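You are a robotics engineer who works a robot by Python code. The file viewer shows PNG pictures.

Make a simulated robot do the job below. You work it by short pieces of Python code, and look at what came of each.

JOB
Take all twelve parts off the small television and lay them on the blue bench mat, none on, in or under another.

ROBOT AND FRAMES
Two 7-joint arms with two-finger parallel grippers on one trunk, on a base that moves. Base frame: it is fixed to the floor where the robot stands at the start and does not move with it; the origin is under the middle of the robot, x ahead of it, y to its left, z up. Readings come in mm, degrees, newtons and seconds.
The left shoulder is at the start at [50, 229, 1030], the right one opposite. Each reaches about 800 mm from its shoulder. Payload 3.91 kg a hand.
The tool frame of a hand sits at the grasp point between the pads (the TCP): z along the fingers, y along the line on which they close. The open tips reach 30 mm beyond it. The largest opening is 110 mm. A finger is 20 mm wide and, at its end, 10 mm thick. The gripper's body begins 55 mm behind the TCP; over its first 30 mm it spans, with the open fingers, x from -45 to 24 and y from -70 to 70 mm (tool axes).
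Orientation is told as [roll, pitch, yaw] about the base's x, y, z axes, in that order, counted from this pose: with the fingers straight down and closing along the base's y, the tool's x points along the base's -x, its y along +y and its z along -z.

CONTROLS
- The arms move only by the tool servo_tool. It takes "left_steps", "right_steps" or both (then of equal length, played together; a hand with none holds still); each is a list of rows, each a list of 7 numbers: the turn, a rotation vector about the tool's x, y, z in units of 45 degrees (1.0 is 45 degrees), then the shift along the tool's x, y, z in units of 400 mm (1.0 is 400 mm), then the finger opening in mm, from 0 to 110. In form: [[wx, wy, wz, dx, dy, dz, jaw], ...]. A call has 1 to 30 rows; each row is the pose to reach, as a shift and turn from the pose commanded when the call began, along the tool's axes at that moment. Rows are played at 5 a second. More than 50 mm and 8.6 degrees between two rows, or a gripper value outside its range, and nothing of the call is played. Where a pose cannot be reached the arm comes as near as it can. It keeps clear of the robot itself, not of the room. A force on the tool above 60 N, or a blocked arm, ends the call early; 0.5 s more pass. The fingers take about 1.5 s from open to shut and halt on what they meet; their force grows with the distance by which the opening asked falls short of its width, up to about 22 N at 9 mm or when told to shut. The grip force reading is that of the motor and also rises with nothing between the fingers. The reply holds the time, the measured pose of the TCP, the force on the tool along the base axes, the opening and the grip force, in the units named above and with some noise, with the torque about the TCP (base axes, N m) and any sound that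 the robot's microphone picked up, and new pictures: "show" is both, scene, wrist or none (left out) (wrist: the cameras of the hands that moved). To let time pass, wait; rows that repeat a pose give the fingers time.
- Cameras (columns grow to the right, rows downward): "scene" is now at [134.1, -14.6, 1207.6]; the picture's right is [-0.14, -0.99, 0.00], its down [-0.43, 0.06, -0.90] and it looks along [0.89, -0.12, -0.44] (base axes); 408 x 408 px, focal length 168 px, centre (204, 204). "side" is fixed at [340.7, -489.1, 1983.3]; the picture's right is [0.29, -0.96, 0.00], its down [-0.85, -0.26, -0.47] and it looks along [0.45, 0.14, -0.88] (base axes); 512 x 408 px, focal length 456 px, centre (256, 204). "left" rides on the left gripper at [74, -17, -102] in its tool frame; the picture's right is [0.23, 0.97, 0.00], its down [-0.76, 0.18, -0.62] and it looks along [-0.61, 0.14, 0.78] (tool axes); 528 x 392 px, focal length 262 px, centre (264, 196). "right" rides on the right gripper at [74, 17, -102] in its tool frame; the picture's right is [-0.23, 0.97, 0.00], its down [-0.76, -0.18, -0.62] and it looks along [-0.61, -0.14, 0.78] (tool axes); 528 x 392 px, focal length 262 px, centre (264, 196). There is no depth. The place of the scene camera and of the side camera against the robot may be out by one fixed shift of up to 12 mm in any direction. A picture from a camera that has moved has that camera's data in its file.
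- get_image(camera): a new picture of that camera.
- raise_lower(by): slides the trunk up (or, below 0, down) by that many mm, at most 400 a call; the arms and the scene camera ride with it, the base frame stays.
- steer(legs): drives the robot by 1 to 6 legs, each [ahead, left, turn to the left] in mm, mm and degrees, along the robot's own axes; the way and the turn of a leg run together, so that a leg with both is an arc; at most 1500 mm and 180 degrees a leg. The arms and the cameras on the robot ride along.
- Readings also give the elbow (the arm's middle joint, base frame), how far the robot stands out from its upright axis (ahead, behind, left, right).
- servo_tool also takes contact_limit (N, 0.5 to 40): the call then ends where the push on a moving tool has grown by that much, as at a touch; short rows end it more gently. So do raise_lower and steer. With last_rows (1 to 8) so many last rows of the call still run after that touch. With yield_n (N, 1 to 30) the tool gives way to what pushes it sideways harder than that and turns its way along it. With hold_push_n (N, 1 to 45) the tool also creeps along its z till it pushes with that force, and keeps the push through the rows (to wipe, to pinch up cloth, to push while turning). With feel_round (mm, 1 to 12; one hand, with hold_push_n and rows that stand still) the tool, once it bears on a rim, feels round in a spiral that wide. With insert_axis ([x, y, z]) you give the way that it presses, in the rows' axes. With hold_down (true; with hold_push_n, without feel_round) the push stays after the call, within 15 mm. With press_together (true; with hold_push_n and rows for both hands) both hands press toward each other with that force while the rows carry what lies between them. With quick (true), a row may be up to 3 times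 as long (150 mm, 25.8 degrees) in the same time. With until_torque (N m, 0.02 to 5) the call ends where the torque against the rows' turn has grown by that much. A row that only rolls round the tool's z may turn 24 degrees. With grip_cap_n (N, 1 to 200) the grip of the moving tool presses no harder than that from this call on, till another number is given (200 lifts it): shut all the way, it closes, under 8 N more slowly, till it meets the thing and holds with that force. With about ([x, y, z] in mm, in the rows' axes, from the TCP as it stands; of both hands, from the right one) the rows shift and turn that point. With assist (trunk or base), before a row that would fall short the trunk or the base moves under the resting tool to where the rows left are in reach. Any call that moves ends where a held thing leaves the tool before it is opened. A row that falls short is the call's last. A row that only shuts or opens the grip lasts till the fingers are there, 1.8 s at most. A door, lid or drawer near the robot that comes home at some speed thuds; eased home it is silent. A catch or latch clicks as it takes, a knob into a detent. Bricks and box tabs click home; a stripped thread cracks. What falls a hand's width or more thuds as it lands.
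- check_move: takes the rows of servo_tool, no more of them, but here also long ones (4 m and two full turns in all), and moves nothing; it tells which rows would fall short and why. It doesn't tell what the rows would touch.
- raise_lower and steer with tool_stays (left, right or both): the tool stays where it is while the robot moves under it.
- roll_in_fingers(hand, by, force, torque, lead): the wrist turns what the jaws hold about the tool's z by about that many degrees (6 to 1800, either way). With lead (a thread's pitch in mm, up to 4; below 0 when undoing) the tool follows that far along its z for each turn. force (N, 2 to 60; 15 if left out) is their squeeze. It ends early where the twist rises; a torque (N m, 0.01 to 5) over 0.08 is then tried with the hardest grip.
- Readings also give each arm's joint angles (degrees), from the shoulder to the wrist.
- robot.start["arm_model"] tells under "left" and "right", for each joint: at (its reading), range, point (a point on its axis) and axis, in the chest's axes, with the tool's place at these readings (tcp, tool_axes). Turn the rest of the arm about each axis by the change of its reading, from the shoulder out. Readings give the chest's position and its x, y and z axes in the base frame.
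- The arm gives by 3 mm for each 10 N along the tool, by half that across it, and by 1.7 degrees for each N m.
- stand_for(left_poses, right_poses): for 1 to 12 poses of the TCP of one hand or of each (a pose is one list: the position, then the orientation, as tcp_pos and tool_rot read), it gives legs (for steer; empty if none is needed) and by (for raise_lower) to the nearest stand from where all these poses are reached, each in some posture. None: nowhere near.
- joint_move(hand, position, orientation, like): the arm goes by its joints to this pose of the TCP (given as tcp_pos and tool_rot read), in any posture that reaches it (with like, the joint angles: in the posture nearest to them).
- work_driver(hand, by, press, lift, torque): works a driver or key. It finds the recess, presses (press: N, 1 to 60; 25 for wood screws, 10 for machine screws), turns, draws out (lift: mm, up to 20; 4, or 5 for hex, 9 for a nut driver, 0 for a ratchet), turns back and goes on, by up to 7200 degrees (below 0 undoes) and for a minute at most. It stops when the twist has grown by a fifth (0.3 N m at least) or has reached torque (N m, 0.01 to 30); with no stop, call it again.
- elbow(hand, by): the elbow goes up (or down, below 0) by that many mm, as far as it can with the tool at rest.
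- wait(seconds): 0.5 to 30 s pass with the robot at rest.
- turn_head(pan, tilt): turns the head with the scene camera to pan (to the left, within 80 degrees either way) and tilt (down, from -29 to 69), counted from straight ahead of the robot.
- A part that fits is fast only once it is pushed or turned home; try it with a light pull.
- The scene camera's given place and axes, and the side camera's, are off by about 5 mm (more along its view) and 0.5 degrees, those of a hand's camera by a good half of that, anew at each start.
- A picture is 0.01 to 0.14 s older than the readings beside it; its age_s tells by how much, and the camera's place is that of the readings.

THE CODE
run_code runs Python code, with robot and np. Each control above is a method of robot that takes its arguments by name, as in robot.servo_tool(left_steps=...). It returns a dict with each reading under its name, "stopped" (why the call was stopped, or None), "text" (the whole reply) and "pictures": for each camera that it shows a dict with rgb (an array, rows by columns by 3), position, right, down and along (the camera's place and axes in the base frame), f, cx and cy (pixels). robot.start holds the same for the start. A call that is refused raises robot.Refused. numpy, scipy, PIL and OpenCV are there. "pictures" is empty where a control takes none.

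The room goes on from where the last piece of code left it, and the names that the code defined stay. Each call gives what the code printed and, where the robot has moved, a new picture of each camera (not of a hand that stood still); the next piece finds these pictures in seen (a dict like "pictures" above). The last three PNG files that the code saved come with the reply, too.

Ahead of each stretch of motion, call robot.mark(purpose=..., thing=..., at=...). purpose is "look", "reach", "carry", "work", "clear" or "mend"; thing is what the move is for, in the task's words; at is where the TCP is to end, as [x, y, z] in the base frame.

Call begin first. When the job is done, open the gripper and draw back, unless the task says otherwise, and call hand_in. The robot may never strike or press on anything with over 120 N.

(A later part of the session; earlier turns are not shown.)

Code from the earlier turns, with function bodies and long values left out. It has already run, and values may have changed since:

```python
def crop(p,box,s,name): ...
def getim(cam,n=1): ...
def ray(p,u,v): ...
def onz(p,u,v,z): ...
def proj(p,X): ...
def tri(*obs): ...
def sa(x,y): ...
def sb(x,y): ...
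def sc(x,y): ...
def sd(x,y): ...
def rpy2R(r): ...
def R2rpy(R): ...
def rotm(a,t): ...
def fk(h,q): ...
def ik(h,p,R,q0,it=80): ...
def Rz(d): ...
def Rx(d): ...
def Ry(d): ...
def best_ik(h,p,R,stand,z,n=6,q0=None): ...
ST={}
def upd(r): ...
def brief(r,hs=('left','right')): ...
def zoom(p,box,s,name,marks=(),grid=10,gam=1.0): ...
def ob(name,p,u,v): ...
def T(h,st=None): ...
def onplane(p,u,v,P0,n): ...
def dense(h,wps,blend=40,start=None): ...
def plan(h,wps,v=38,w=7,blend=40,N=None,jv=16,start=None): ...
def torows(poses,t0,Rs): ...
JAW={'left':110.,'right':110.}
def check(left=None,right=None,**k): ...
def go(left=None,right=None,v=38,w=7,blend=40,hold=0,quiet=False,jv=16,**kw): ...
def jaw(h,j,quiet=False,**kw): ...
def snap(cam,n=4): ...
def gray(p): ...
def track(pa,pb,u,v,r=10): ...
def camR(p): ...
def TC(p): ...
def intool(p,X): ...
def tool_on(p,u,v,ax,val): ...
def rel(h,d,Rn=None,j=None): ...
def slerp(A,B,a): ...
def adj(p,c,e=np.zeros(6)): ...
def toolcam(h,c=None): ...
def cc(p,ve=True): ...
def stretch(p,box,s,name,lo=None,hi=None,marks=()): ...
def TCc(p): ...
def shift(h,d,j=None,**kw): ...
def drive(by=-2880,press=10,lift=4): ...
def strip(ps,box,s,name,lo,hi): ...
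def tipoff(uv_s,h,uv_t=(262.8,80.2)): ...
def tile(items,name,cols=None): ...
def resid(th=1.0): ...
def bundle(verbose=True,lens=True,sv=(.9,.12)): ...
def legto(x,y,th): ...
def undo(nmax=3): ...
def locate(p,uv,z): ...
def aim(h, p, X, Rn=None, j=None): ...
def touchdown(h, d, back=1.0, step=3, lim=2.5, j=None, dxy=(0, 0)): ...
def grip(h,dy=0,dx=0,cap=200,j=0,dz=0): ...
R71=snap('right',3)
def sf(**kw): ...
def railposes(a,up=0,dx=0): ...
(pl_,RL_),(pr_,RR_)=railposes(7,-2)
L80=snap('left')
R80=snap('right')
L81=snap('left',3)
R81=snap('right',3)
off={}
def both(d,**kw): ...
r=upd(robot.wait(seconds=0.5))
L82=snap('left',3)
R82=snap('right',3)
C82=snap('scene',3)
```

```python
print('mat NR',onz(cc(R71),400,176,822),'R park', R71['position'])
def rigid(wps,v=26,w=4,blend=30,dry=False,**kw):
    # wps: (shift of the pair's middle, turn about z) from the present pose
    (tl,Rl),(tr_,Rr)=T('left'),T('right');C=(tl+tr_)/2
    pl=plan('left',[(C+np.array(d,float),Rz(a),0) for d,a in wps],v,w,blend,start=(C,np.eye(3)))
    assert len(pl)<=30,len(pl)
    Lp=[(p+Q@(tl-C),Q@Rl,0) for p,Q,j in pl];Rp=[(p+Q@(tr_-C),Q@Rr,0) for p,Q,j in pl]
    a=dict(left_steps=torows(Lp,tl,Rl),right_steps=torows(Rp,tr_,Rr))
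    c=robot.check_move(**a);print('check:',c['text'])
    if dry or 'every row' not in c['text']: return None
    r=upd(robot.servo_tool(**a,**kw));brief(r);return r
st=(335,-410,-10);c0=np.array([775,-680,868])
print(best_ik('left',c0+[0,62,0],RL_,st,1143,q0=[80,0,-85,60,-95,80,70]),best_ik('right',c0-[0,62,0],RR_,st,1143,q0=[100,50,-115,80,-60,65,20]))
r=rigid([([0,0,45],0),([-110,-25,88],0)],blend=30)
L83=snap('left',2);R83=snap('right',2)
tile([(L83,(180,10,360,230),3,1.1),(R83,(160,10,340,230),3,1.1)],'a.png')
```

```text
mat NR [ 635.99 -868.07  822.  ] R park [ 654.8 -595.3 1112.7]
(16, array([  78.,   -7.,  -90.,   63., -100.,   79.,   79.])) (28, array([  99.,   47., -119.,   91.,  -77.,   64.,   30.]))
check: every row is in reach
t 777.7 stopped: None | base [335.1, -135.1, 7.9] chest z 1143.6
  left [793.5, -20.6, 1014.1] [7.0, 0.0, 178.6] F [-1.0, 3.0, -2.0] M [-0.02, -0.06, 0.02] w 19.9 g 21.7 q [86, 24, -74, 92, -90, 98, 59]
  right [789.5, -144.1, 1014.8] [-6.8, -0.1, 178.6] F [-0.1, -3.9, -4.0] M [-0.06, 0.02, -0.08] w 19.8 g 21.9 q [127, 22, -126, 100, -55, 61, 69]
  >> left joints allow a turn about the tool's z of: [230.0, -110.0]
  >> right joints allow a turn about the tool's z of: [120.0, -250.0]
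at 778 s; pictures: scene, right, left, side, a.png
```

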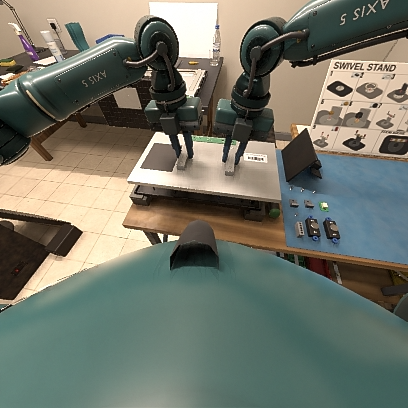

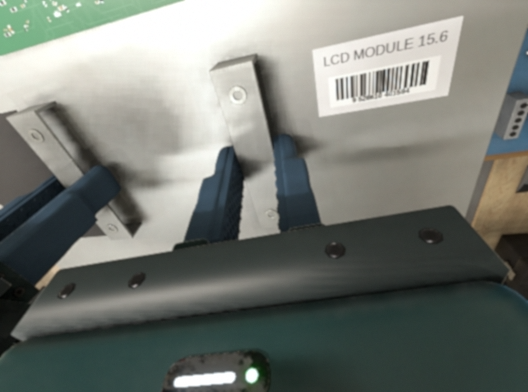

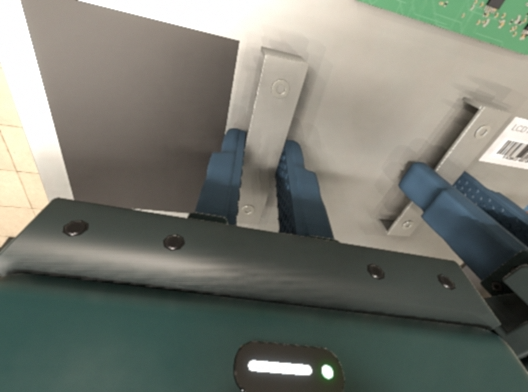

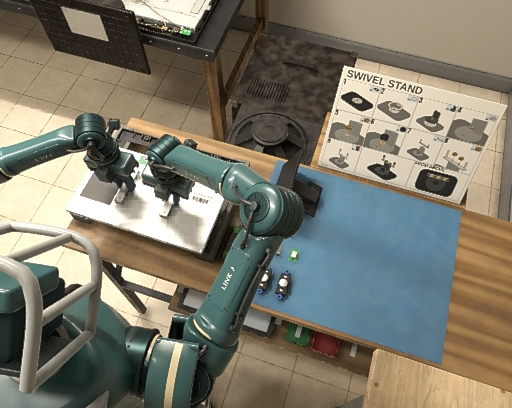

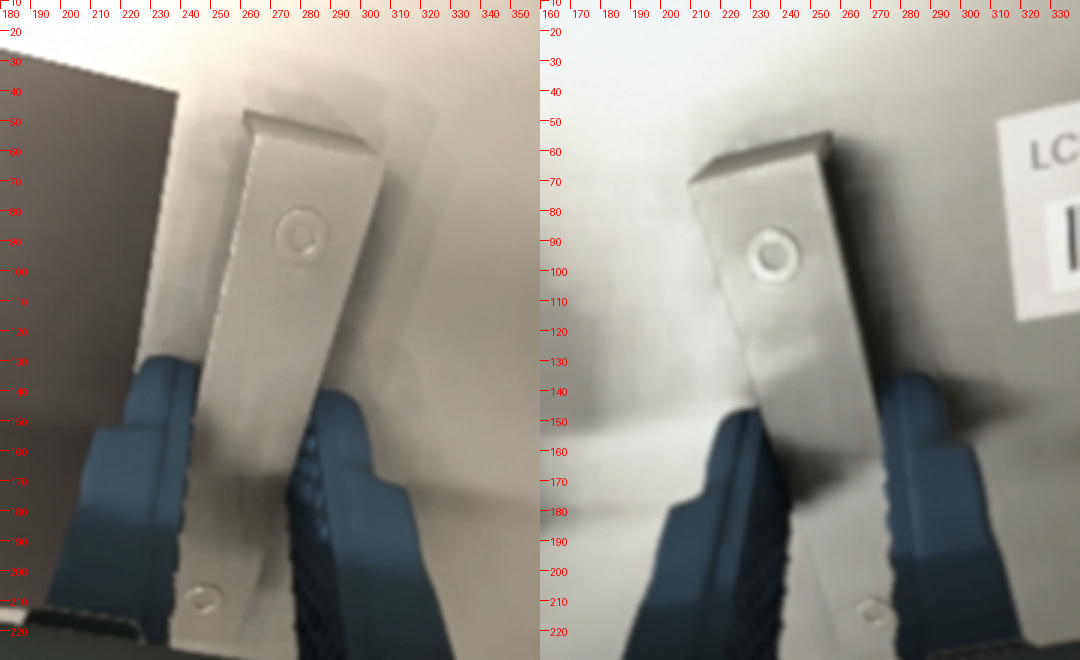

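```python
import inspect
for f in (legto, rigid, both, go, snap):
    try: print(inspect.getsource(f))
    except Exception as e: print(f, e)
print({k:(v if k not in('pictures','text') else '..') for k,v in ST.items()})
print(legto(335,-410,-10))
for c in ('scene','side'):
    p=snap(c,c+'_now')
```

```text
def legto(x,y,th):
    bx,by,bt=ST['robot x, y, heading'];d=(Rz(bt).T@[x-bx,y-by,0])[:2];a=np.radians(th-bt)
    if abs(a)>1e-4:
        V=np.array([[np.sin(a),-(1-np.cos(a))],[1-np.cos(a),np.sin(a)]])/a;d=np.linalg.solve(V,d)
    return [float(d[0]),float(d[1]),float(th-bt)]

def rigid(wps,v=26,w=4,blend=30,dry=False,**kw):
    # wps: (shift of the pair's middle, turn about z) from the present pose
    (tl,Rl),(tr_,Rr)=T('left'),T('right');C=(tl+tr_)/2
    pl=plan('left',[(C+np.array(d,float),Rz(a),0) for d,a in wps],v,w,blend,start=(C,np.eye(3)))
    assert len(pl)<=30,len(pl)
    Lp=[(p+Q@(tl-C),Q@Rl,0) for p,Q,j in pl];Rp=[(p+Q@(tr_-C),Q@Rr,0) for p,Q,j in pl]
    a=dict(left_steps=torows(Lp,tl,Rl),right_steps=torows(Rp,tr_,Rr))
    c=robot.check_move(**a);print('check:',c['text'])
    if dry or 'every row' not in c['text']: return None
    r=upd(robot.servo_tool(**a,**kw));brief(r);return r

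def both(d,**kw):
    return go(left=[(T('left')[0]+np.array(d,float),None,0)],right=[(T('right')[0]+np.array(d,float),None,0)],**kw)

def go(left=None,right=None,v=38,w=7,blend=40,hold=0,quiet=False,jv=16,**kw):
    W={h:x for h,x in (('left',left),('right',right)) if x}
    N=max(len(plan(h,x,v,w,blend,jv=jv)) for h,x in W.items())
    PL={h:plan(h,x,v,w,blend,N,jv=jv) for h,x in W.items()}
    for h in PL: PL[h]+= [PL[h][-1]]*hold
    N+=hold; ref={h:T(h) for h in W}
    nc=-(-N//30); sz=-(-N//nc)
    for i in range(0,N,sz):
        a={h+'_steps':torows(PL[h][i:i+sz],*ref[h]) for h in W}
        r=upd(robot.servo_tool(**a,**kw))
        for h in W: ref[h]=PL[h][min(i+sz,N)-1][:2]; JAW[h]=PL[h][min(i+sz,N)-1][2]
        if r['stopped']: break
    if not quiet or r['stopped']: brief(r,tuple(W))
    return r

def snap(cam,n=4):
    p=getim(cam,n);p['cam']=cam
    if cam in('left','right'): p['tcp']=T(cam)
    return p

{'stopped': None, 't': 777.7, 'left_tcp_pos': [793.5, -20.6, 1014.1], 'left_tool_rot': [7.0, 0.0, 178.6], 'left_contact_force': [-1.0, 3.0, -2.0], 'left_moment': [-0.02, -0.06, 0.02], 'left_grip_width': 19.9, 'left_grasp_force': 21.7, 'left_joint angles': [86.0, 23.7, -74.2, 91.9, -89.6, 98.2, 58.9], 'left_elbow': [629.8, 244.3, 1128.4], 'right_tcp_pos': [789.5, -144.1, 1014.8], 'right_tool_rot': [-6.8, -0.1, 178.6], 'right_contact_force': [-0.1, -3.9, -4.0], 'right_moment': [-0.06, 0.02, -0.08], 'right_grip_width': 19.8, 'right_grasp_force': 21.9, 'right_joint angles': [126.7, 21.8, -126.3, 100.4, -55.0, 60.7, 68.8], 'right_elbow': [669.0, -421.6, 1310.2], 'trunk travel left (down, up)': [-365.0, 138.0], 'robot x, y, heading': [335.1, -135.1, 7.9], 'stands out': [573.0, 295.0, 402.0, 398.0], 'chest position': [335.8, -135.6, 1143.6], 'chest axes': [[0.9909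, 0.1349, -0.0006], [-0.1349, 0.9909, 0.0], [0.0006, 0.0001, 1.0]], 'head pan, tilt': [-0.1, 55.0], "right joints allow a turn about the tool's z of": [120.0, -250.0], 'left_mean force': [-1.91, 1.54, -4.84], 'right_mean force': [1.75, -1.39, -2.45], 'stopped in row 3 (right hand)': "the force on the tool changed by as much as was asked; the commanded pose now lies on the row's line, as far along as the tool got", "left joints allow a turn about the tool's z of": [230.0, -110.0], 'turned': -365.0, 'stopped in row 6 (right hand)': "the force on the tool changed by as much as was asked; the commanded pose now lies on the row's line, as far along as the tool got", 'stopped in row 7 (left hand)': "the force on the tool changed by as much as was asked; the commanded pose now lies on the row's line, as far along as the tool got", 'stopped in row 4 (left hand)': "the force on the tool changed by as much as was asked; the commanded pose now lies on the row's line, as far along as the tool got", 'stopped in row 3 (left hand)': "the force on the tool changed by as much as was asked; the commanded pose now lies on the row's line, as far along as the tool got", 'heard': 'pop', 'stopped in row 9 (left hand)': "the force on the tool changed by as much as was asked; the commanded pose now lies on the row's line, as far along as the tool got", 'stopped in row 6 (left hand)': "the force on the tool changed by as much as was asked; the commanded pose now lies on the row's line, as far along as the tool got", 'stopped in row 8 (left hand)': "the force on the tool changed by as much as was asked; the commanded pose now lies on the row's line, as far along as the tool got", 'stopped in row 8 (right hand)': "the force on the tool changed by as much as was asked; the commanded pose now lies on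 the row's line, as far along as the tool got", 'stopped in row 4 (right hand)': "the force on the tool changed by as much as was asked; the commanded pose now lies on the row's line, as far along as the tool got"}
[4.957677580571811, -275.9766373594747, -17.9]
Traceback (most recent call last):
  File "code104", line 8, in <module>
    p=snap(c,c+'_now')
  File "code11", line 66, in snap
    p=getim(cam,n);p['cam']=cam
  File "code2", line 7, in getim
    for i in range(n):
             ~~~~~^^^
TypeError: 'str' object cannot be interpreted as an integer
at 778 s; pictures: none, as the robot has not moved
```

```python
ps=snap('side');pc=snap('scene')
zoom(ps,(0,0,512,408),2,'side_now.png');zoom(pc,(0,0,408,408),2,'scene_now.png')
```

```text
at 778 s; pictures: side_now.png, scene_now.png
```

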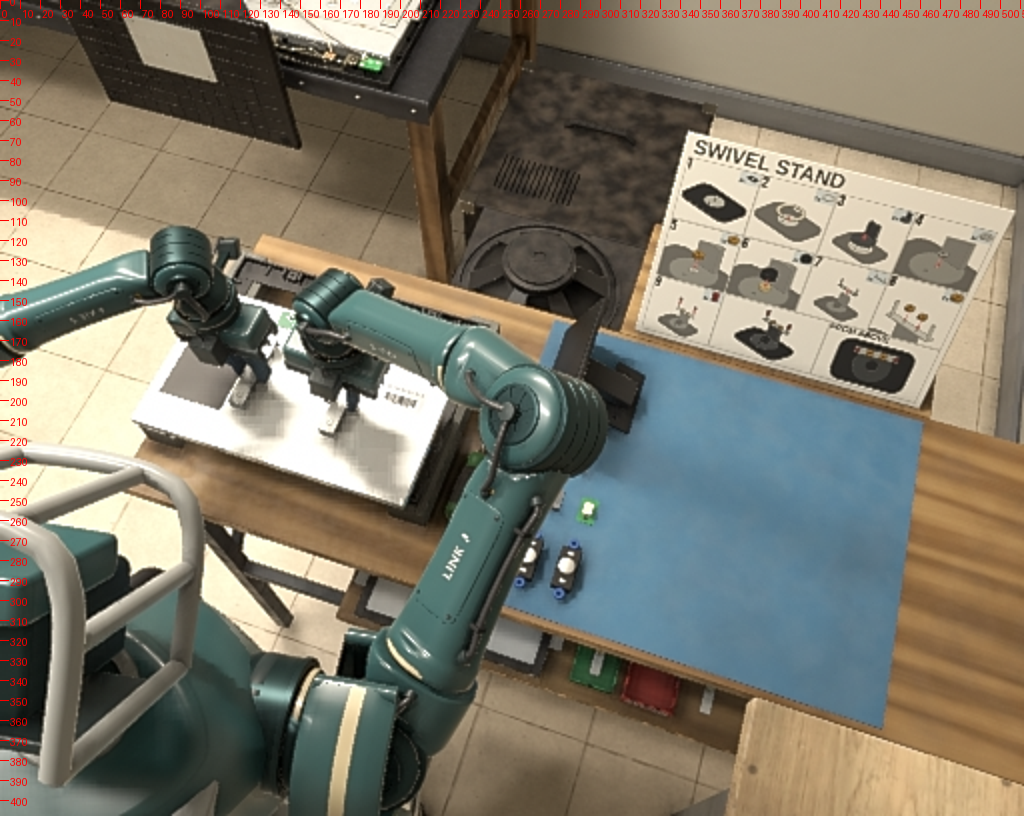

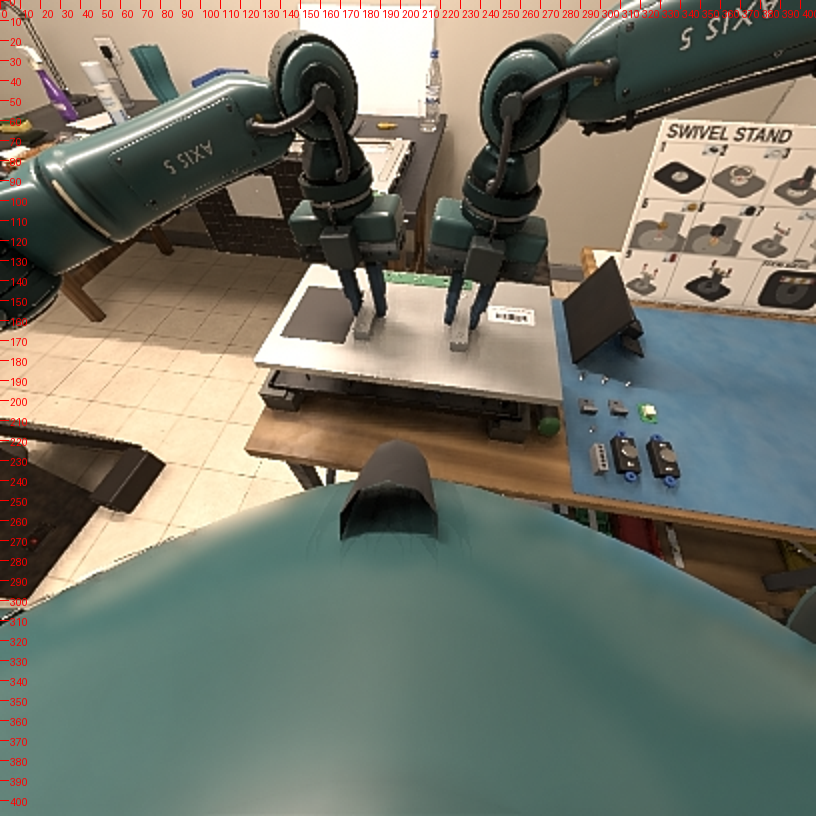

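```python
robot.mark(purpose='carry',thing='LCD panel',at=[775,-614,868])
r=upd(robot.steer(legs=[legto(335,-410,-10)]));brief(r);print(ST['robot x, y, heading'],ST['chest position'])
```

```text
t 780.7 stopped: None | base [333.7, -403.7, -10.1] chest z 1145.3
  left [805.0, -436.0, 1015.2] [7.0, 0.1, 160.8] F [0.6, 4.4, -2.7] M [0.05, -0.01, 0.02] w 19.9 g 21.9 q [86, 24, -74, 92, -90, 98, 59]
  right [762.9, -553.2, 1015.4] [-6.9, -0.1, 160.8] F [-1.0, -3.1, -4.8] M [-0.09, 0.07, -0.1] w 19.8 g 22.1 q [127, 22, -126, 100, -55, 61, 69]
[333.7, -403.7, -10.1] [334.5, -404.2, 1145.3]
at 781 s; pictures: scene, right, left, side
```

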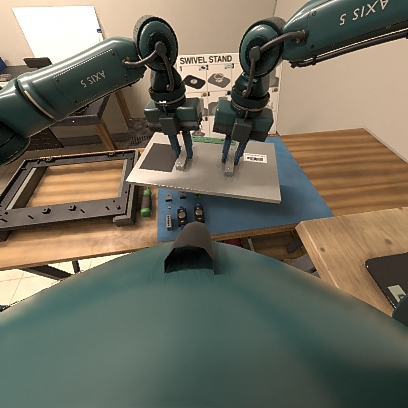

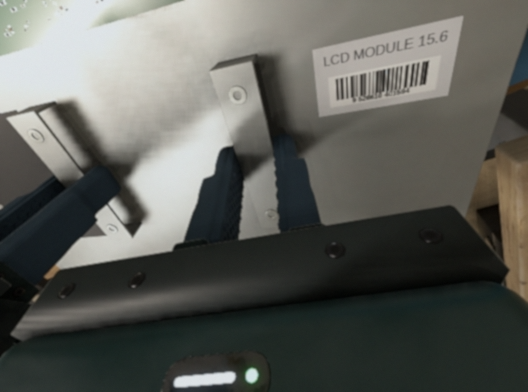

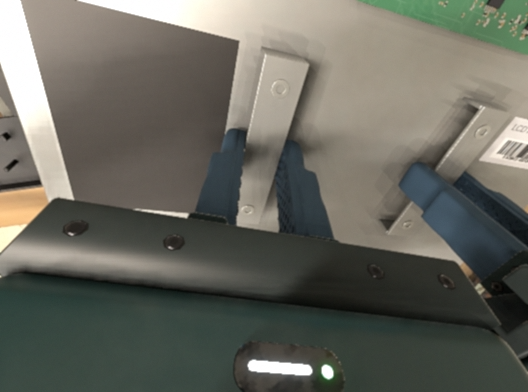

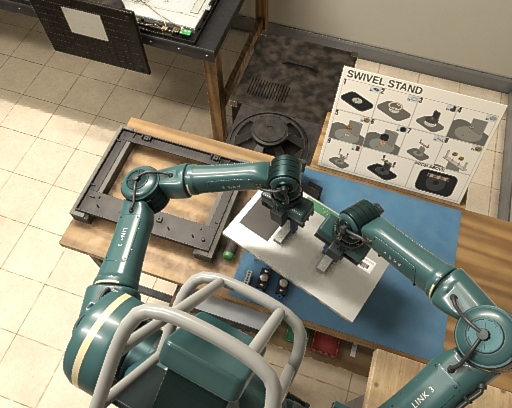

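```python
ps=snap('side');pc=snap('scene')
(tl,Rl),(tr_,Rr)=T('left'),T('right');C=(tl+tr_)/2;yaw=160.8-180
cor=lambda C,yaw,dz:[C+Rz(yaw)@np.array([a*106,b*183,0])+[0,0,dz] for a,b in((1,1),(1,-1),(-1,-1),(-1,1))]
m=cor(C,yaw,-33)
goal=cor(np.array([775,-676,868]),-1.4,-46)
zoom(ps,(200,150,480,400),4,'side_now.png',marks=m+goal);zoom(pc,(110,110,350,260),4,'scene_now.png',marks=m+goal)
print(C,m,goal)
r=rigid([([775-C[0],-640-C[1],0],14),([775-C[0],-676-C[1],-45],17.8),([775-C[0],-676-C[1],-110],17.8)],dry=True)
```

```text
[ 783.95 -494.6  1015.3 ] [array([ 944.24, -356.64,  982.3 ]), array([ 823.87, -702.28,  982.3 ]), array([ 623.66, -632.56,  982.3 ]), array([ 744.03, -286.92,  982.3 ])] [array([ 885.44, -495.64,  822.  ]), array([ 876.5 , -861.54,  822.  ]), array([ 664.56, -856.36,  822.  ]), array([ 673.5 , -490.46,  822.  ])]
check: every row is in reach
at 781 s; pictures: scene, side, side_now.png, scene_now.png
```

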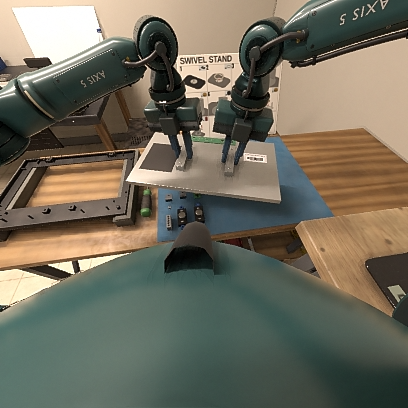

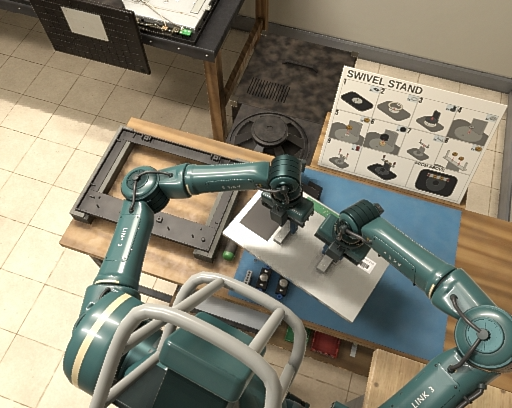

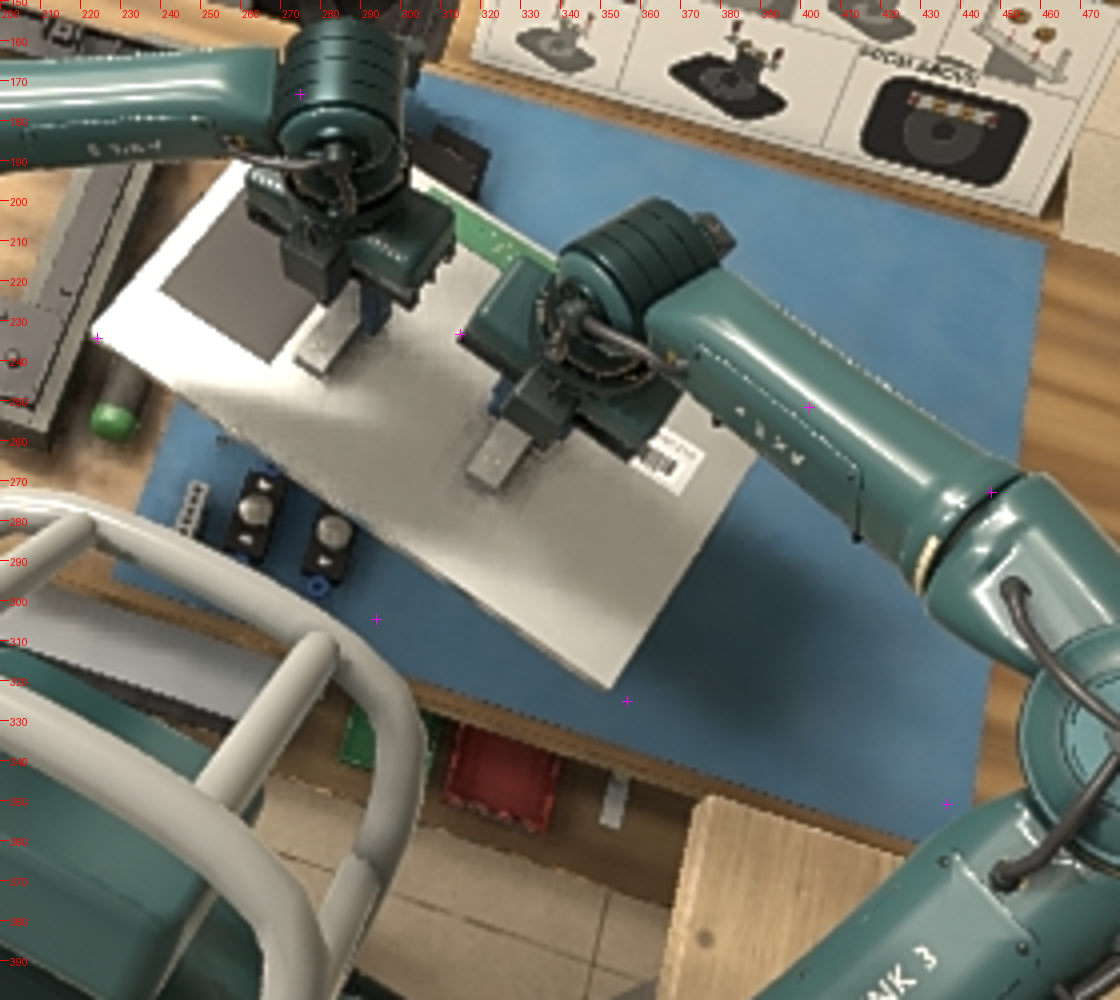

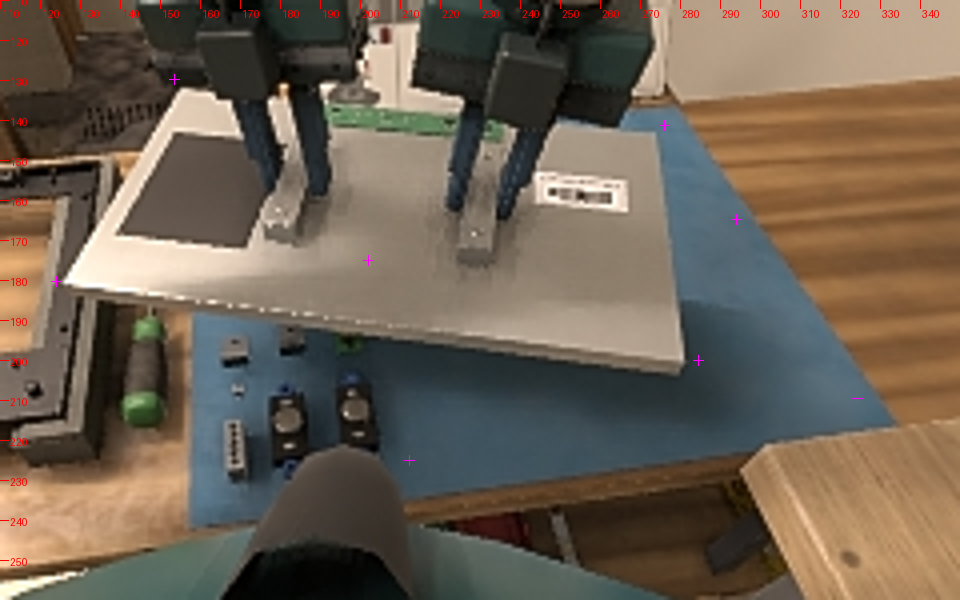

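```python
robot.mark(purpose='carry',thing='LCD panel',at=[775,-614,868])
r=rigid([([775-C[0],-668-C[1],-8],16.5),([775-C[0],-677-C[1],-60],17.8),([775-C[0],-677-C[1],888-C[2]],17.8)])
ps=snap('side');pc=snap('scene')
zoom(ps,(200,150,480,400),4,'side_now.png');zoom(pc,(110,110,350,260),4,'scene_now.png')
```

```text
check: every row is in reach
t 784.0 stopped: None | base [333.7, -404.0, -10.1] chest z 1144.6
  left [776.7, -615.8, 883.7] [6.7, -0.1, 178.7] F [-0.1, 2.3, -4.4] M [0.2, 0.0, 0.0] w 19.9 g 22.5 q [78, -8, -86, 62, -102, 83, 79]
  right [772.8, -739.8, 888.1] [-7.0, 0.0, 178.5] F [-0.6, -3.3, -1.4] M [0.0, 0.04, 0.01] w 19.9 g 22.0 q [105, 46, -124, 92, -74, 63, 29]
  >> left joints allow a turn about the tool's z of: [250.0, -90.0]
  >> right joints allow a turn about the tool's z of: [150.0, -200.0]
at 784 s; pictures: scene, right, left, side, side_now.png, scene_now.png
```

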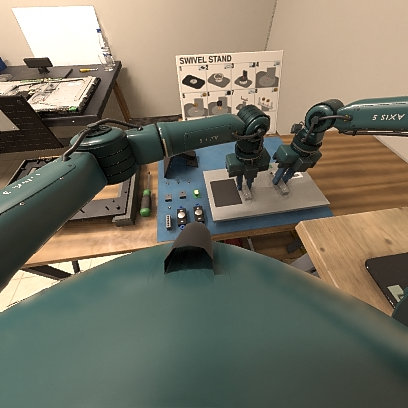

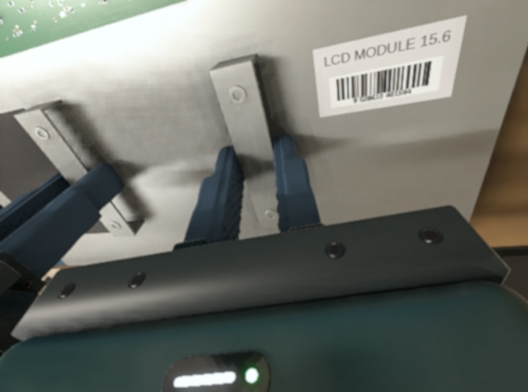

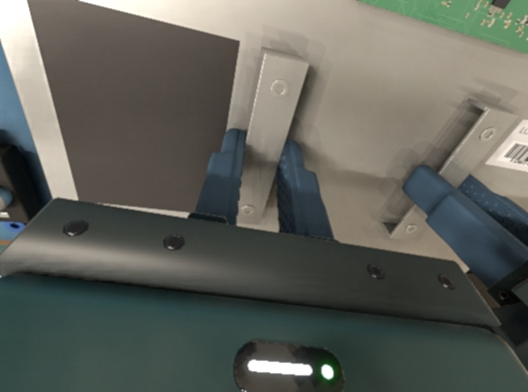

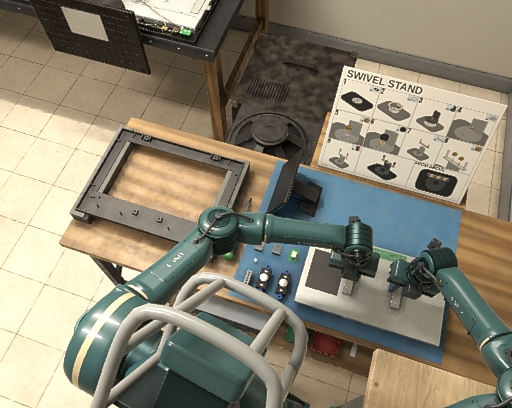

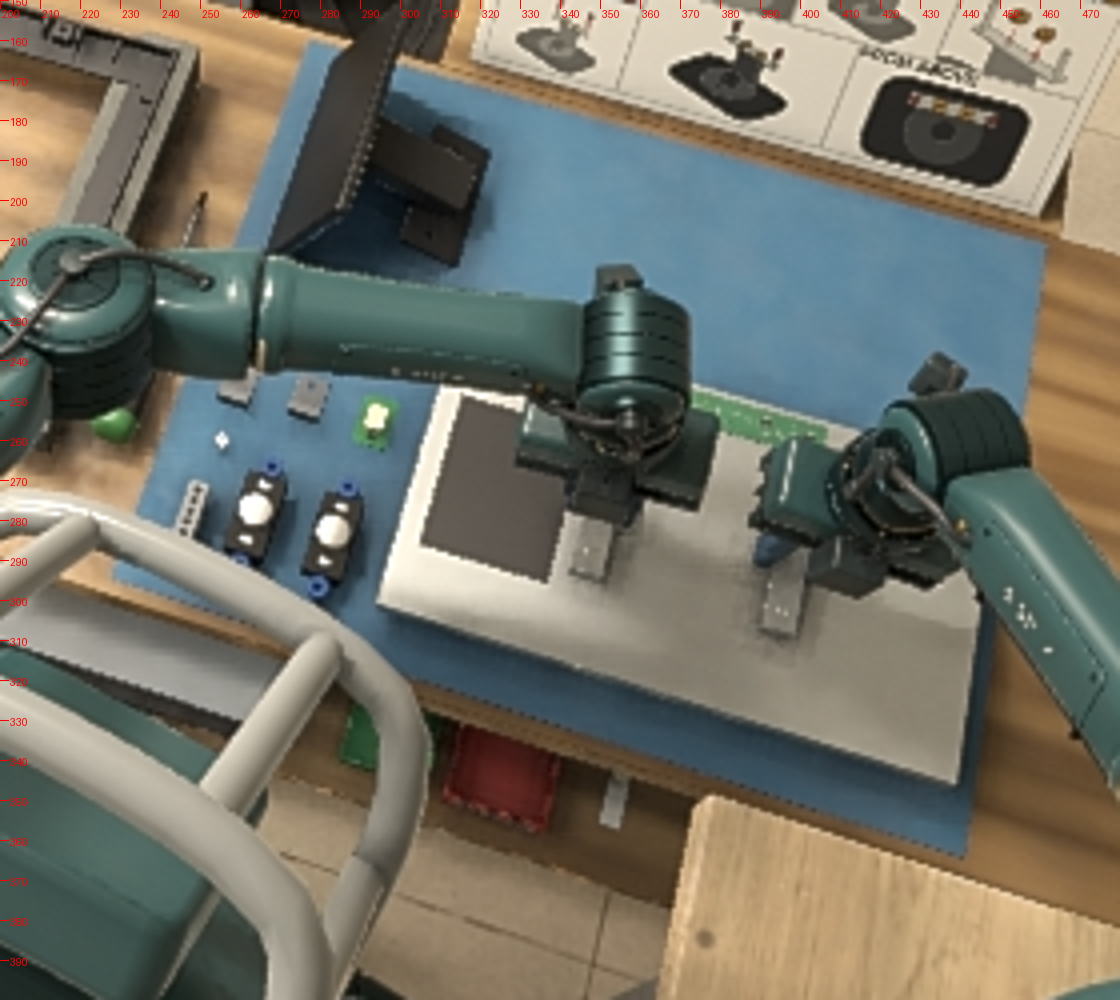

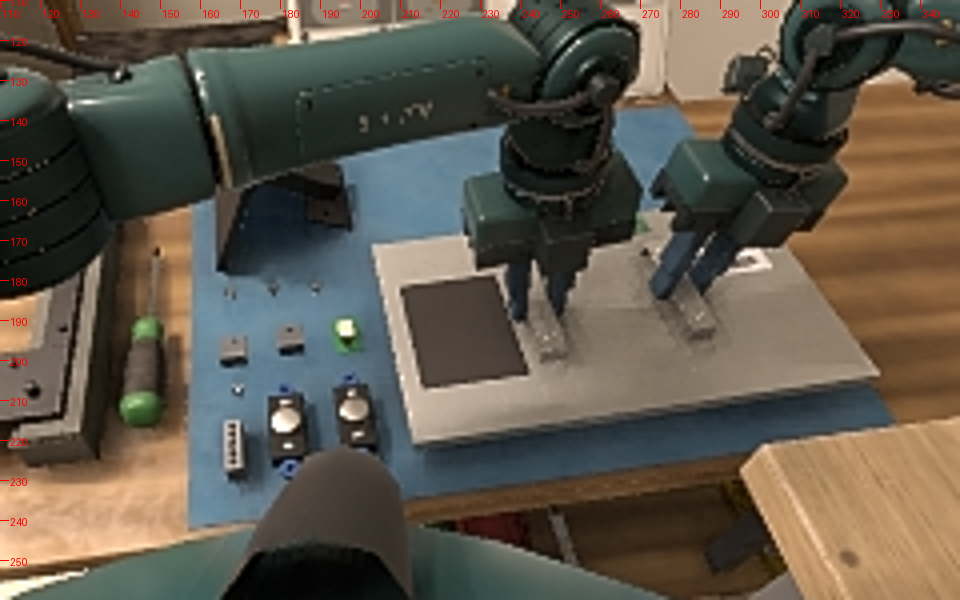

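```python
print('panel NL',onz(ps,294.5,300.5,852),'NR',onz(ps,439.3,345.8,852),'FL',onz(ps,310,246,852))
print('mat NR',onz(ps,441.5,364.3,822),'right edge',onz(ps,448.5,310,822),'FR',onz(ps,461.5,211,822))
print('speaker right',onz(ps,290.5,276,835),onz(ps,286,295,835),'green',onz(ps,299,250,825))
print('scene NL',onz(pc,110+414/4,110+443/4,852),'NR',onz(pc,110+879/4,110+373/4,852),'FL',onz(pc,110+371/4,110+245/4,852),'mat',onz(pc,110+895/4,110+425/4,822),onz(pc,110+675/4,110+108/4,822),'spk',onz(pc,110+377/4,110+430/4,835))
```

```text
panel NL [ 676.   -488.61  852.  ] NR [ 670.21 -850.88  852.  ] FL [ 831.74 -490.66  852.  ]
mat NR [ 636.34 -870.47  822.  ] right edge [ 776.08 -873.07  822.  ] FR [1075.9 -879.3  822. ]
speaker right [ 741.41 -461.9   835.  ] [ 688.61 -463.98  835.  ] green [ 823.26 -464.78  825.  ]
scene NL [ 670.95 -493.05  852.  ] NR [ 667.65 -857.89  852.  ] FL [ 873.93 -497.38  852.  ] mat [ 636.23 -871.2   822.  ] [1060.37 -881.63  822.  ] spk [ 696.03 -470.64  835.  ]
at 784 s; pictures: none, as the robot has not moved
```

```python
robot.mark(purpose='carry',thing='LCD panel',at=[776,-615,868])
tl,tr_=T('left')[0],T('right')[0]
r=go(left=[([tl[0],tl[1],874],None,0),([tl[0],tl[1],860],None,0)],right=[([tr_[0],tr_[1],874.7],None,0),([tr_[0],tr_[1],860.7],None,0)],v=3.5,blend=0,contact_limit=5)
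```

```text
t 786.5 stopped: stopped in row 10 (right hand): the force on the tool changed by as much as was asked; the commanded pose now lies on the row's line, as far along as the tool got | base [333.7, -404.1, -10.1] chest z 1144.6
  left [777.7, -614.4, 868.1] [6.8, 0.2, 178.8] F [0.8, 2.5, -1.2] M [0.04, 0.02, -0.01] w 19.9 g 22.3 q [76, -8, -87, 62, -103, 81, 78]
  right [773.9, -740.7, 868.3] [-7.0, 0.2, 178.6] F [-1.0, -4.4, -0.3] M [-0.05, 0.03, -0.01] w 20.0 g 22.2 q [102, 46, -124, 91, -75, 61, 29]
  >> left joints allow a turn about the tool's z of: [250.0, -110.0]
  >> right joints allow a turn about the tool's z of: [150.0, -200.0]
  >> stopped in row 10 (right hand): the force on the tool changed by as much as was asked; the commanded pose now lies on the row's line, as far along as the tool got
at 786 s; pictures: scene, right, left, side
```

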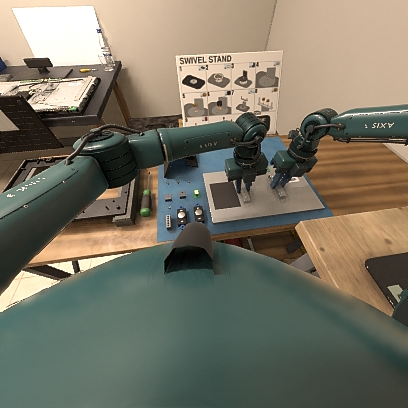

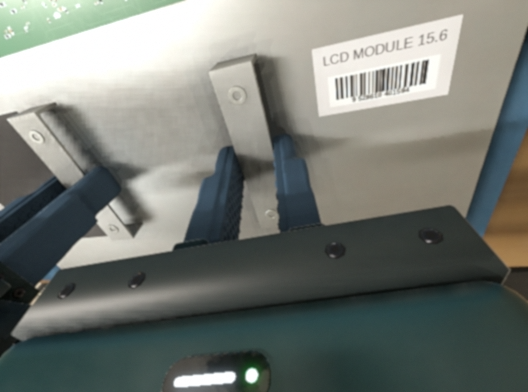

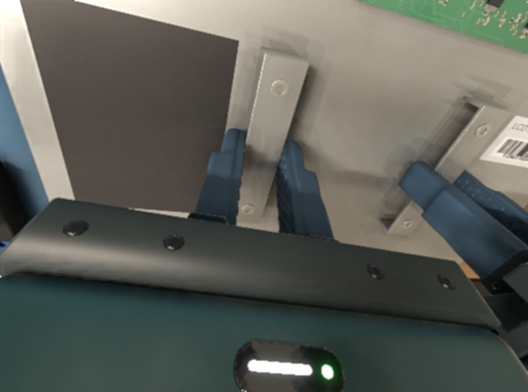

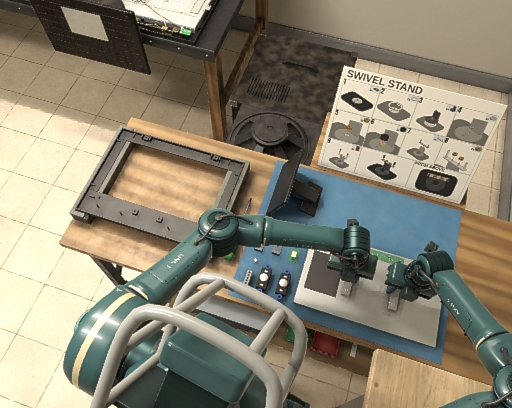

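```python
tl,Rl=T('left');tr_,Rr=T('right')
Lw=[(tl+[0,0,45],Rl,36),(np.array([700,-530,1020.]),Rl,50)]
Rw=[(tr_+[0,0,45],Rr,36),(np.array([700,-745,1020.]),Rr,50)]
robot.mark(purpose='clear',thing='LCD panel',at=[700,-530,1020])
r=upd(robot.servo_tool(left_steps=[[0,0,0,0,0,0,33]],right_steps=[[0,0,0,0,0,0,33]]));JAW['left']=JAW['right']=33;brief(r)
ok=ST['left_grip_width']>29 and ST['right_grip_width']>29
print(ok)
if ok:
    print(check(Lw,Rw))
    r=go(left=Lw,right=Rw,v=30)
ps=snap('side');pc=snap('scene')
zoom(ps,(200,150,480,400),4,'side_now.png');zoom(pc,(110,110,350,260),4,'scene_now.png')
```

```text
t 787.8 stopped: None | base [333.7, -404.0, -10.1] chest z 1144.6
  left [777.0, -615.2, 868.9] [6.9, 0.2, 178.6] F [0.4, -0.4, -0.4] M [0.01, -0.02, 0.0] w 33.0 g 0.0 q [76, -8, -87, 62, -103, 81, 78]
  right [774.0, -740.3, 868.4] [-7.0, 0.3, 178.7] F [-0.4, 0.1, 0.2] M [-0.04, 0.01, 0.01] w 32.9 g 0.0 q [102, 46, -124, 91, -75, 61, 29]
  >> left joints allow a turn about the tool's z of: [250.0, -110.0]
  >> right joints allow a turn about the tool's z of: [150.0, -200.0]
True
check: every row is in reach
{'stopped': None, 'text': 'every row is in reach', 'every row is in reach': '', 'pictures': {}}
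t 790.5 stopped: None | base [333.7, -404.0, -10.1] chest z 1144.3
  left [697.5, -529.4, 1019.5] [6.9, 0.2, 178.9] F [0.4, 0.7, 0.6] M [-0.03, -0.02, -0.02] w 49.9 g 0.1 q [88, 8, -77, 99, -91, 97, 99]
  right [700.0, -742.7, 1019.0] [-7.1, 0.2, 178.6] F [0.1, -0.5, -0.2] M [0.01, -0.01, -0.04] w 50.0 g 0.1 q [123, 60, -119, 110, -69, 81, 36]
  >> left joints allow a turn about the tool's z of: [270.0, -70.0]
  >> right joints allow a turn about the tool's z of: [140.0, -210.0]
at 791 s; pictures: scene, right, left, side, side_now.png, scene_now.png
```

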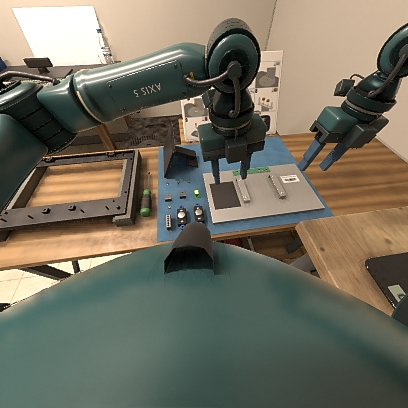

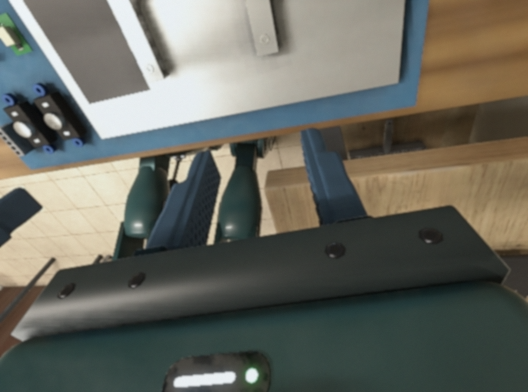

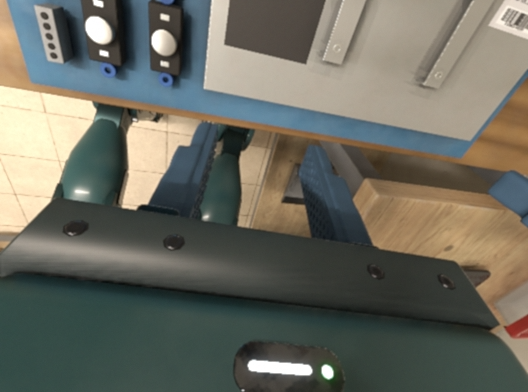

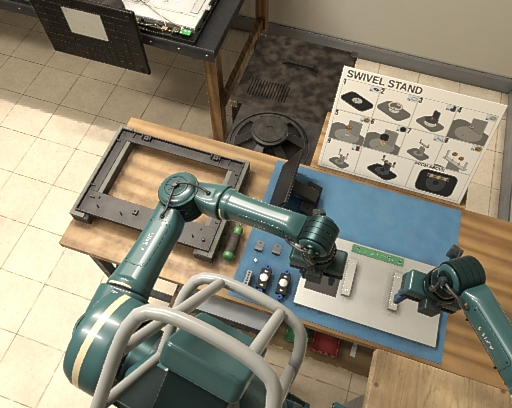

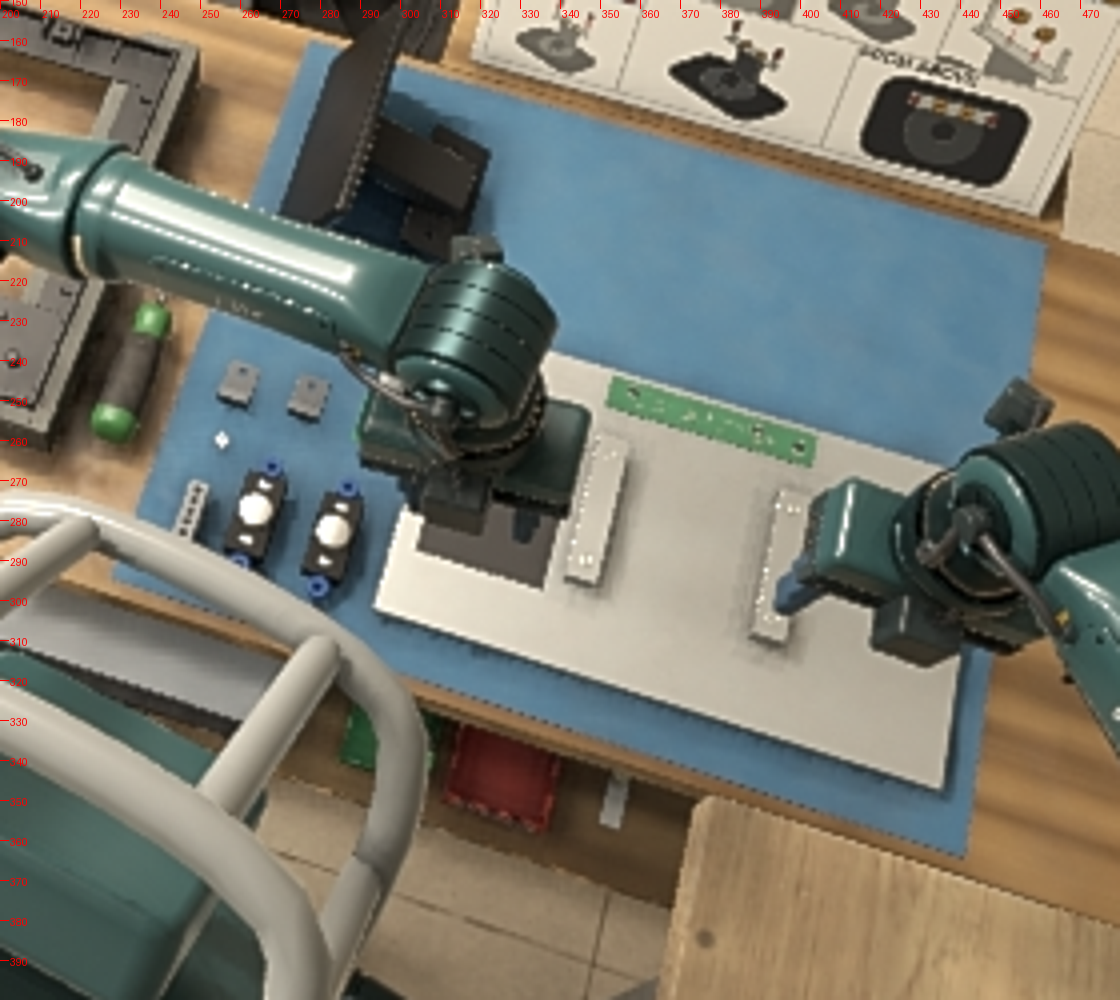

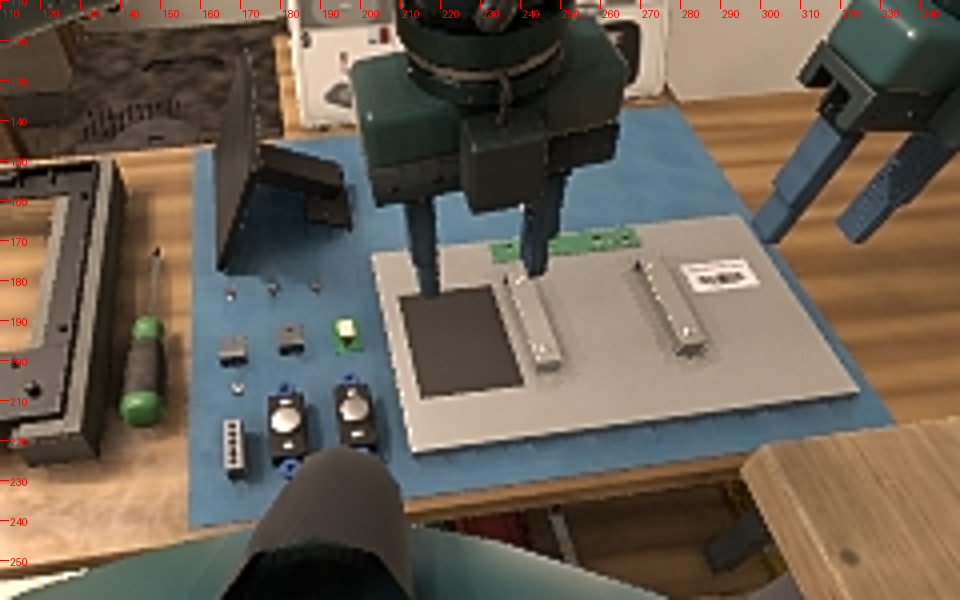

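```python
ps=snap('side',8);pc=snap('scene',8)
zoom(ps,(55,110,275,280),5,'bezel_side.png',grid=0,gam=0.7);zoom(pc,(0,135,160,250),7,'bezel_scene.png',grid=0,gam=0.7);zoom(pc,(135,115,235,245),8,'parts.png',grid=0,gam=0.85)
```

```text
at 791 s; pictures: bezel_side.png, bezel_scene.png, parts.png
```

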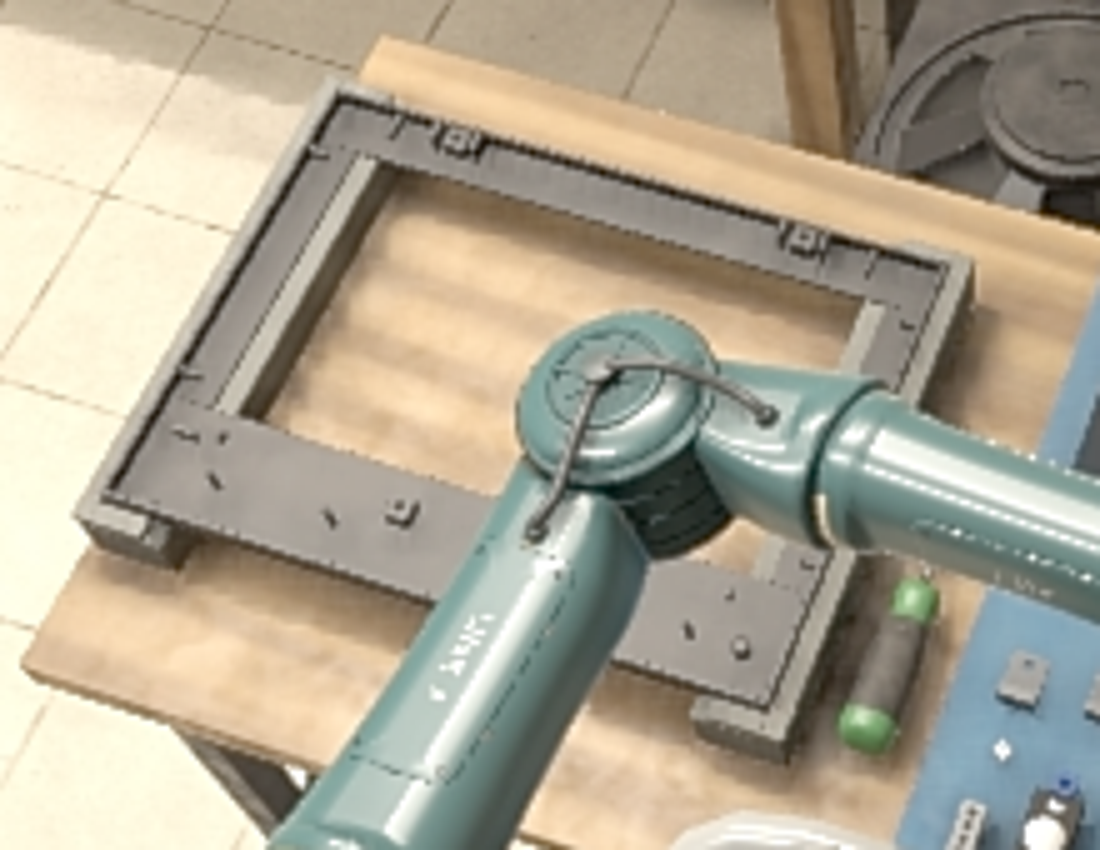

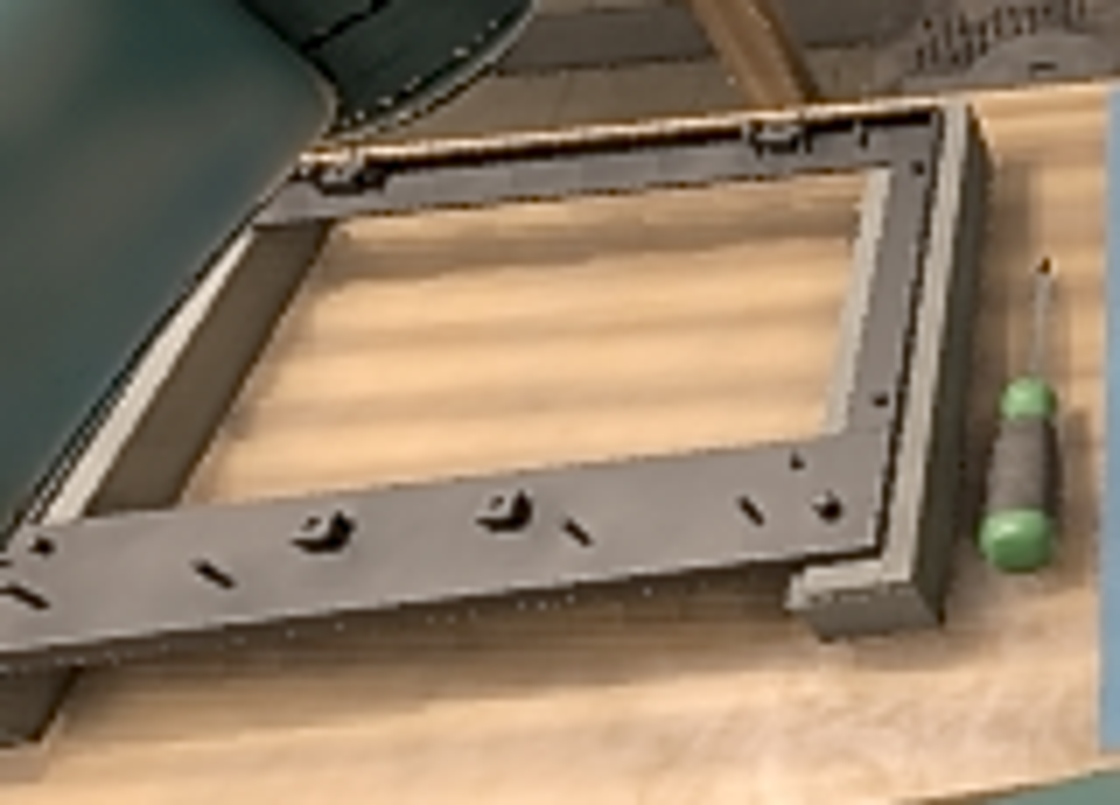

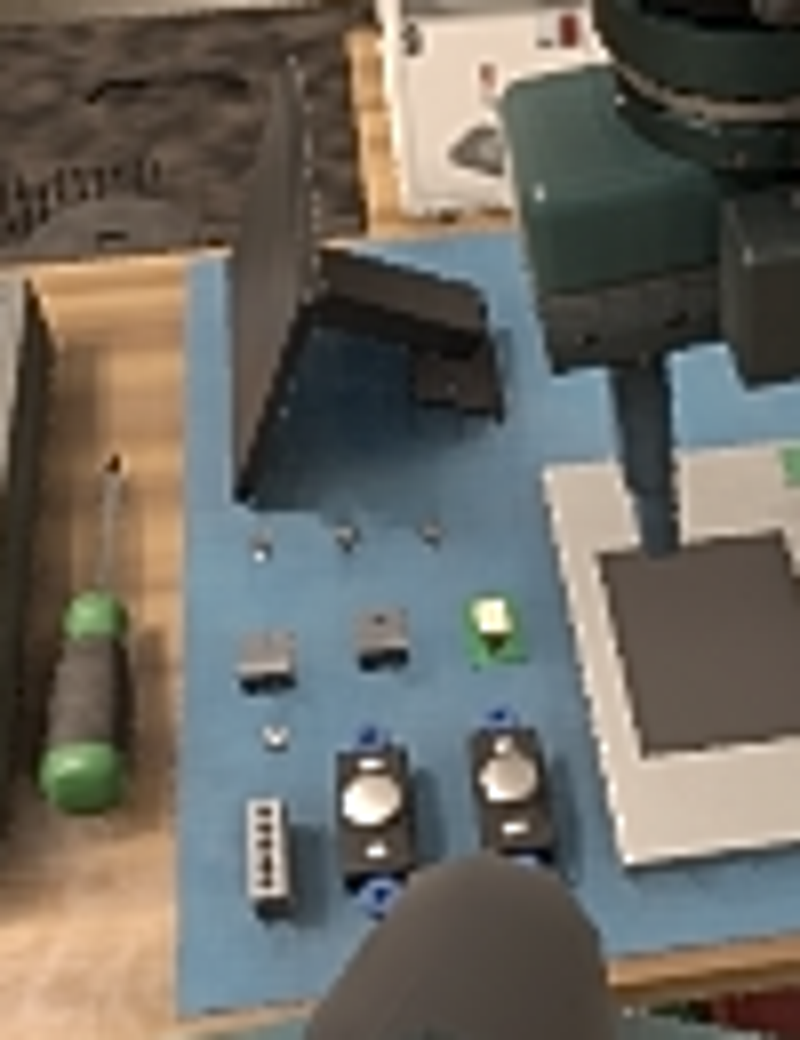

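Request:
hand_in()

```text
Handed in.
```

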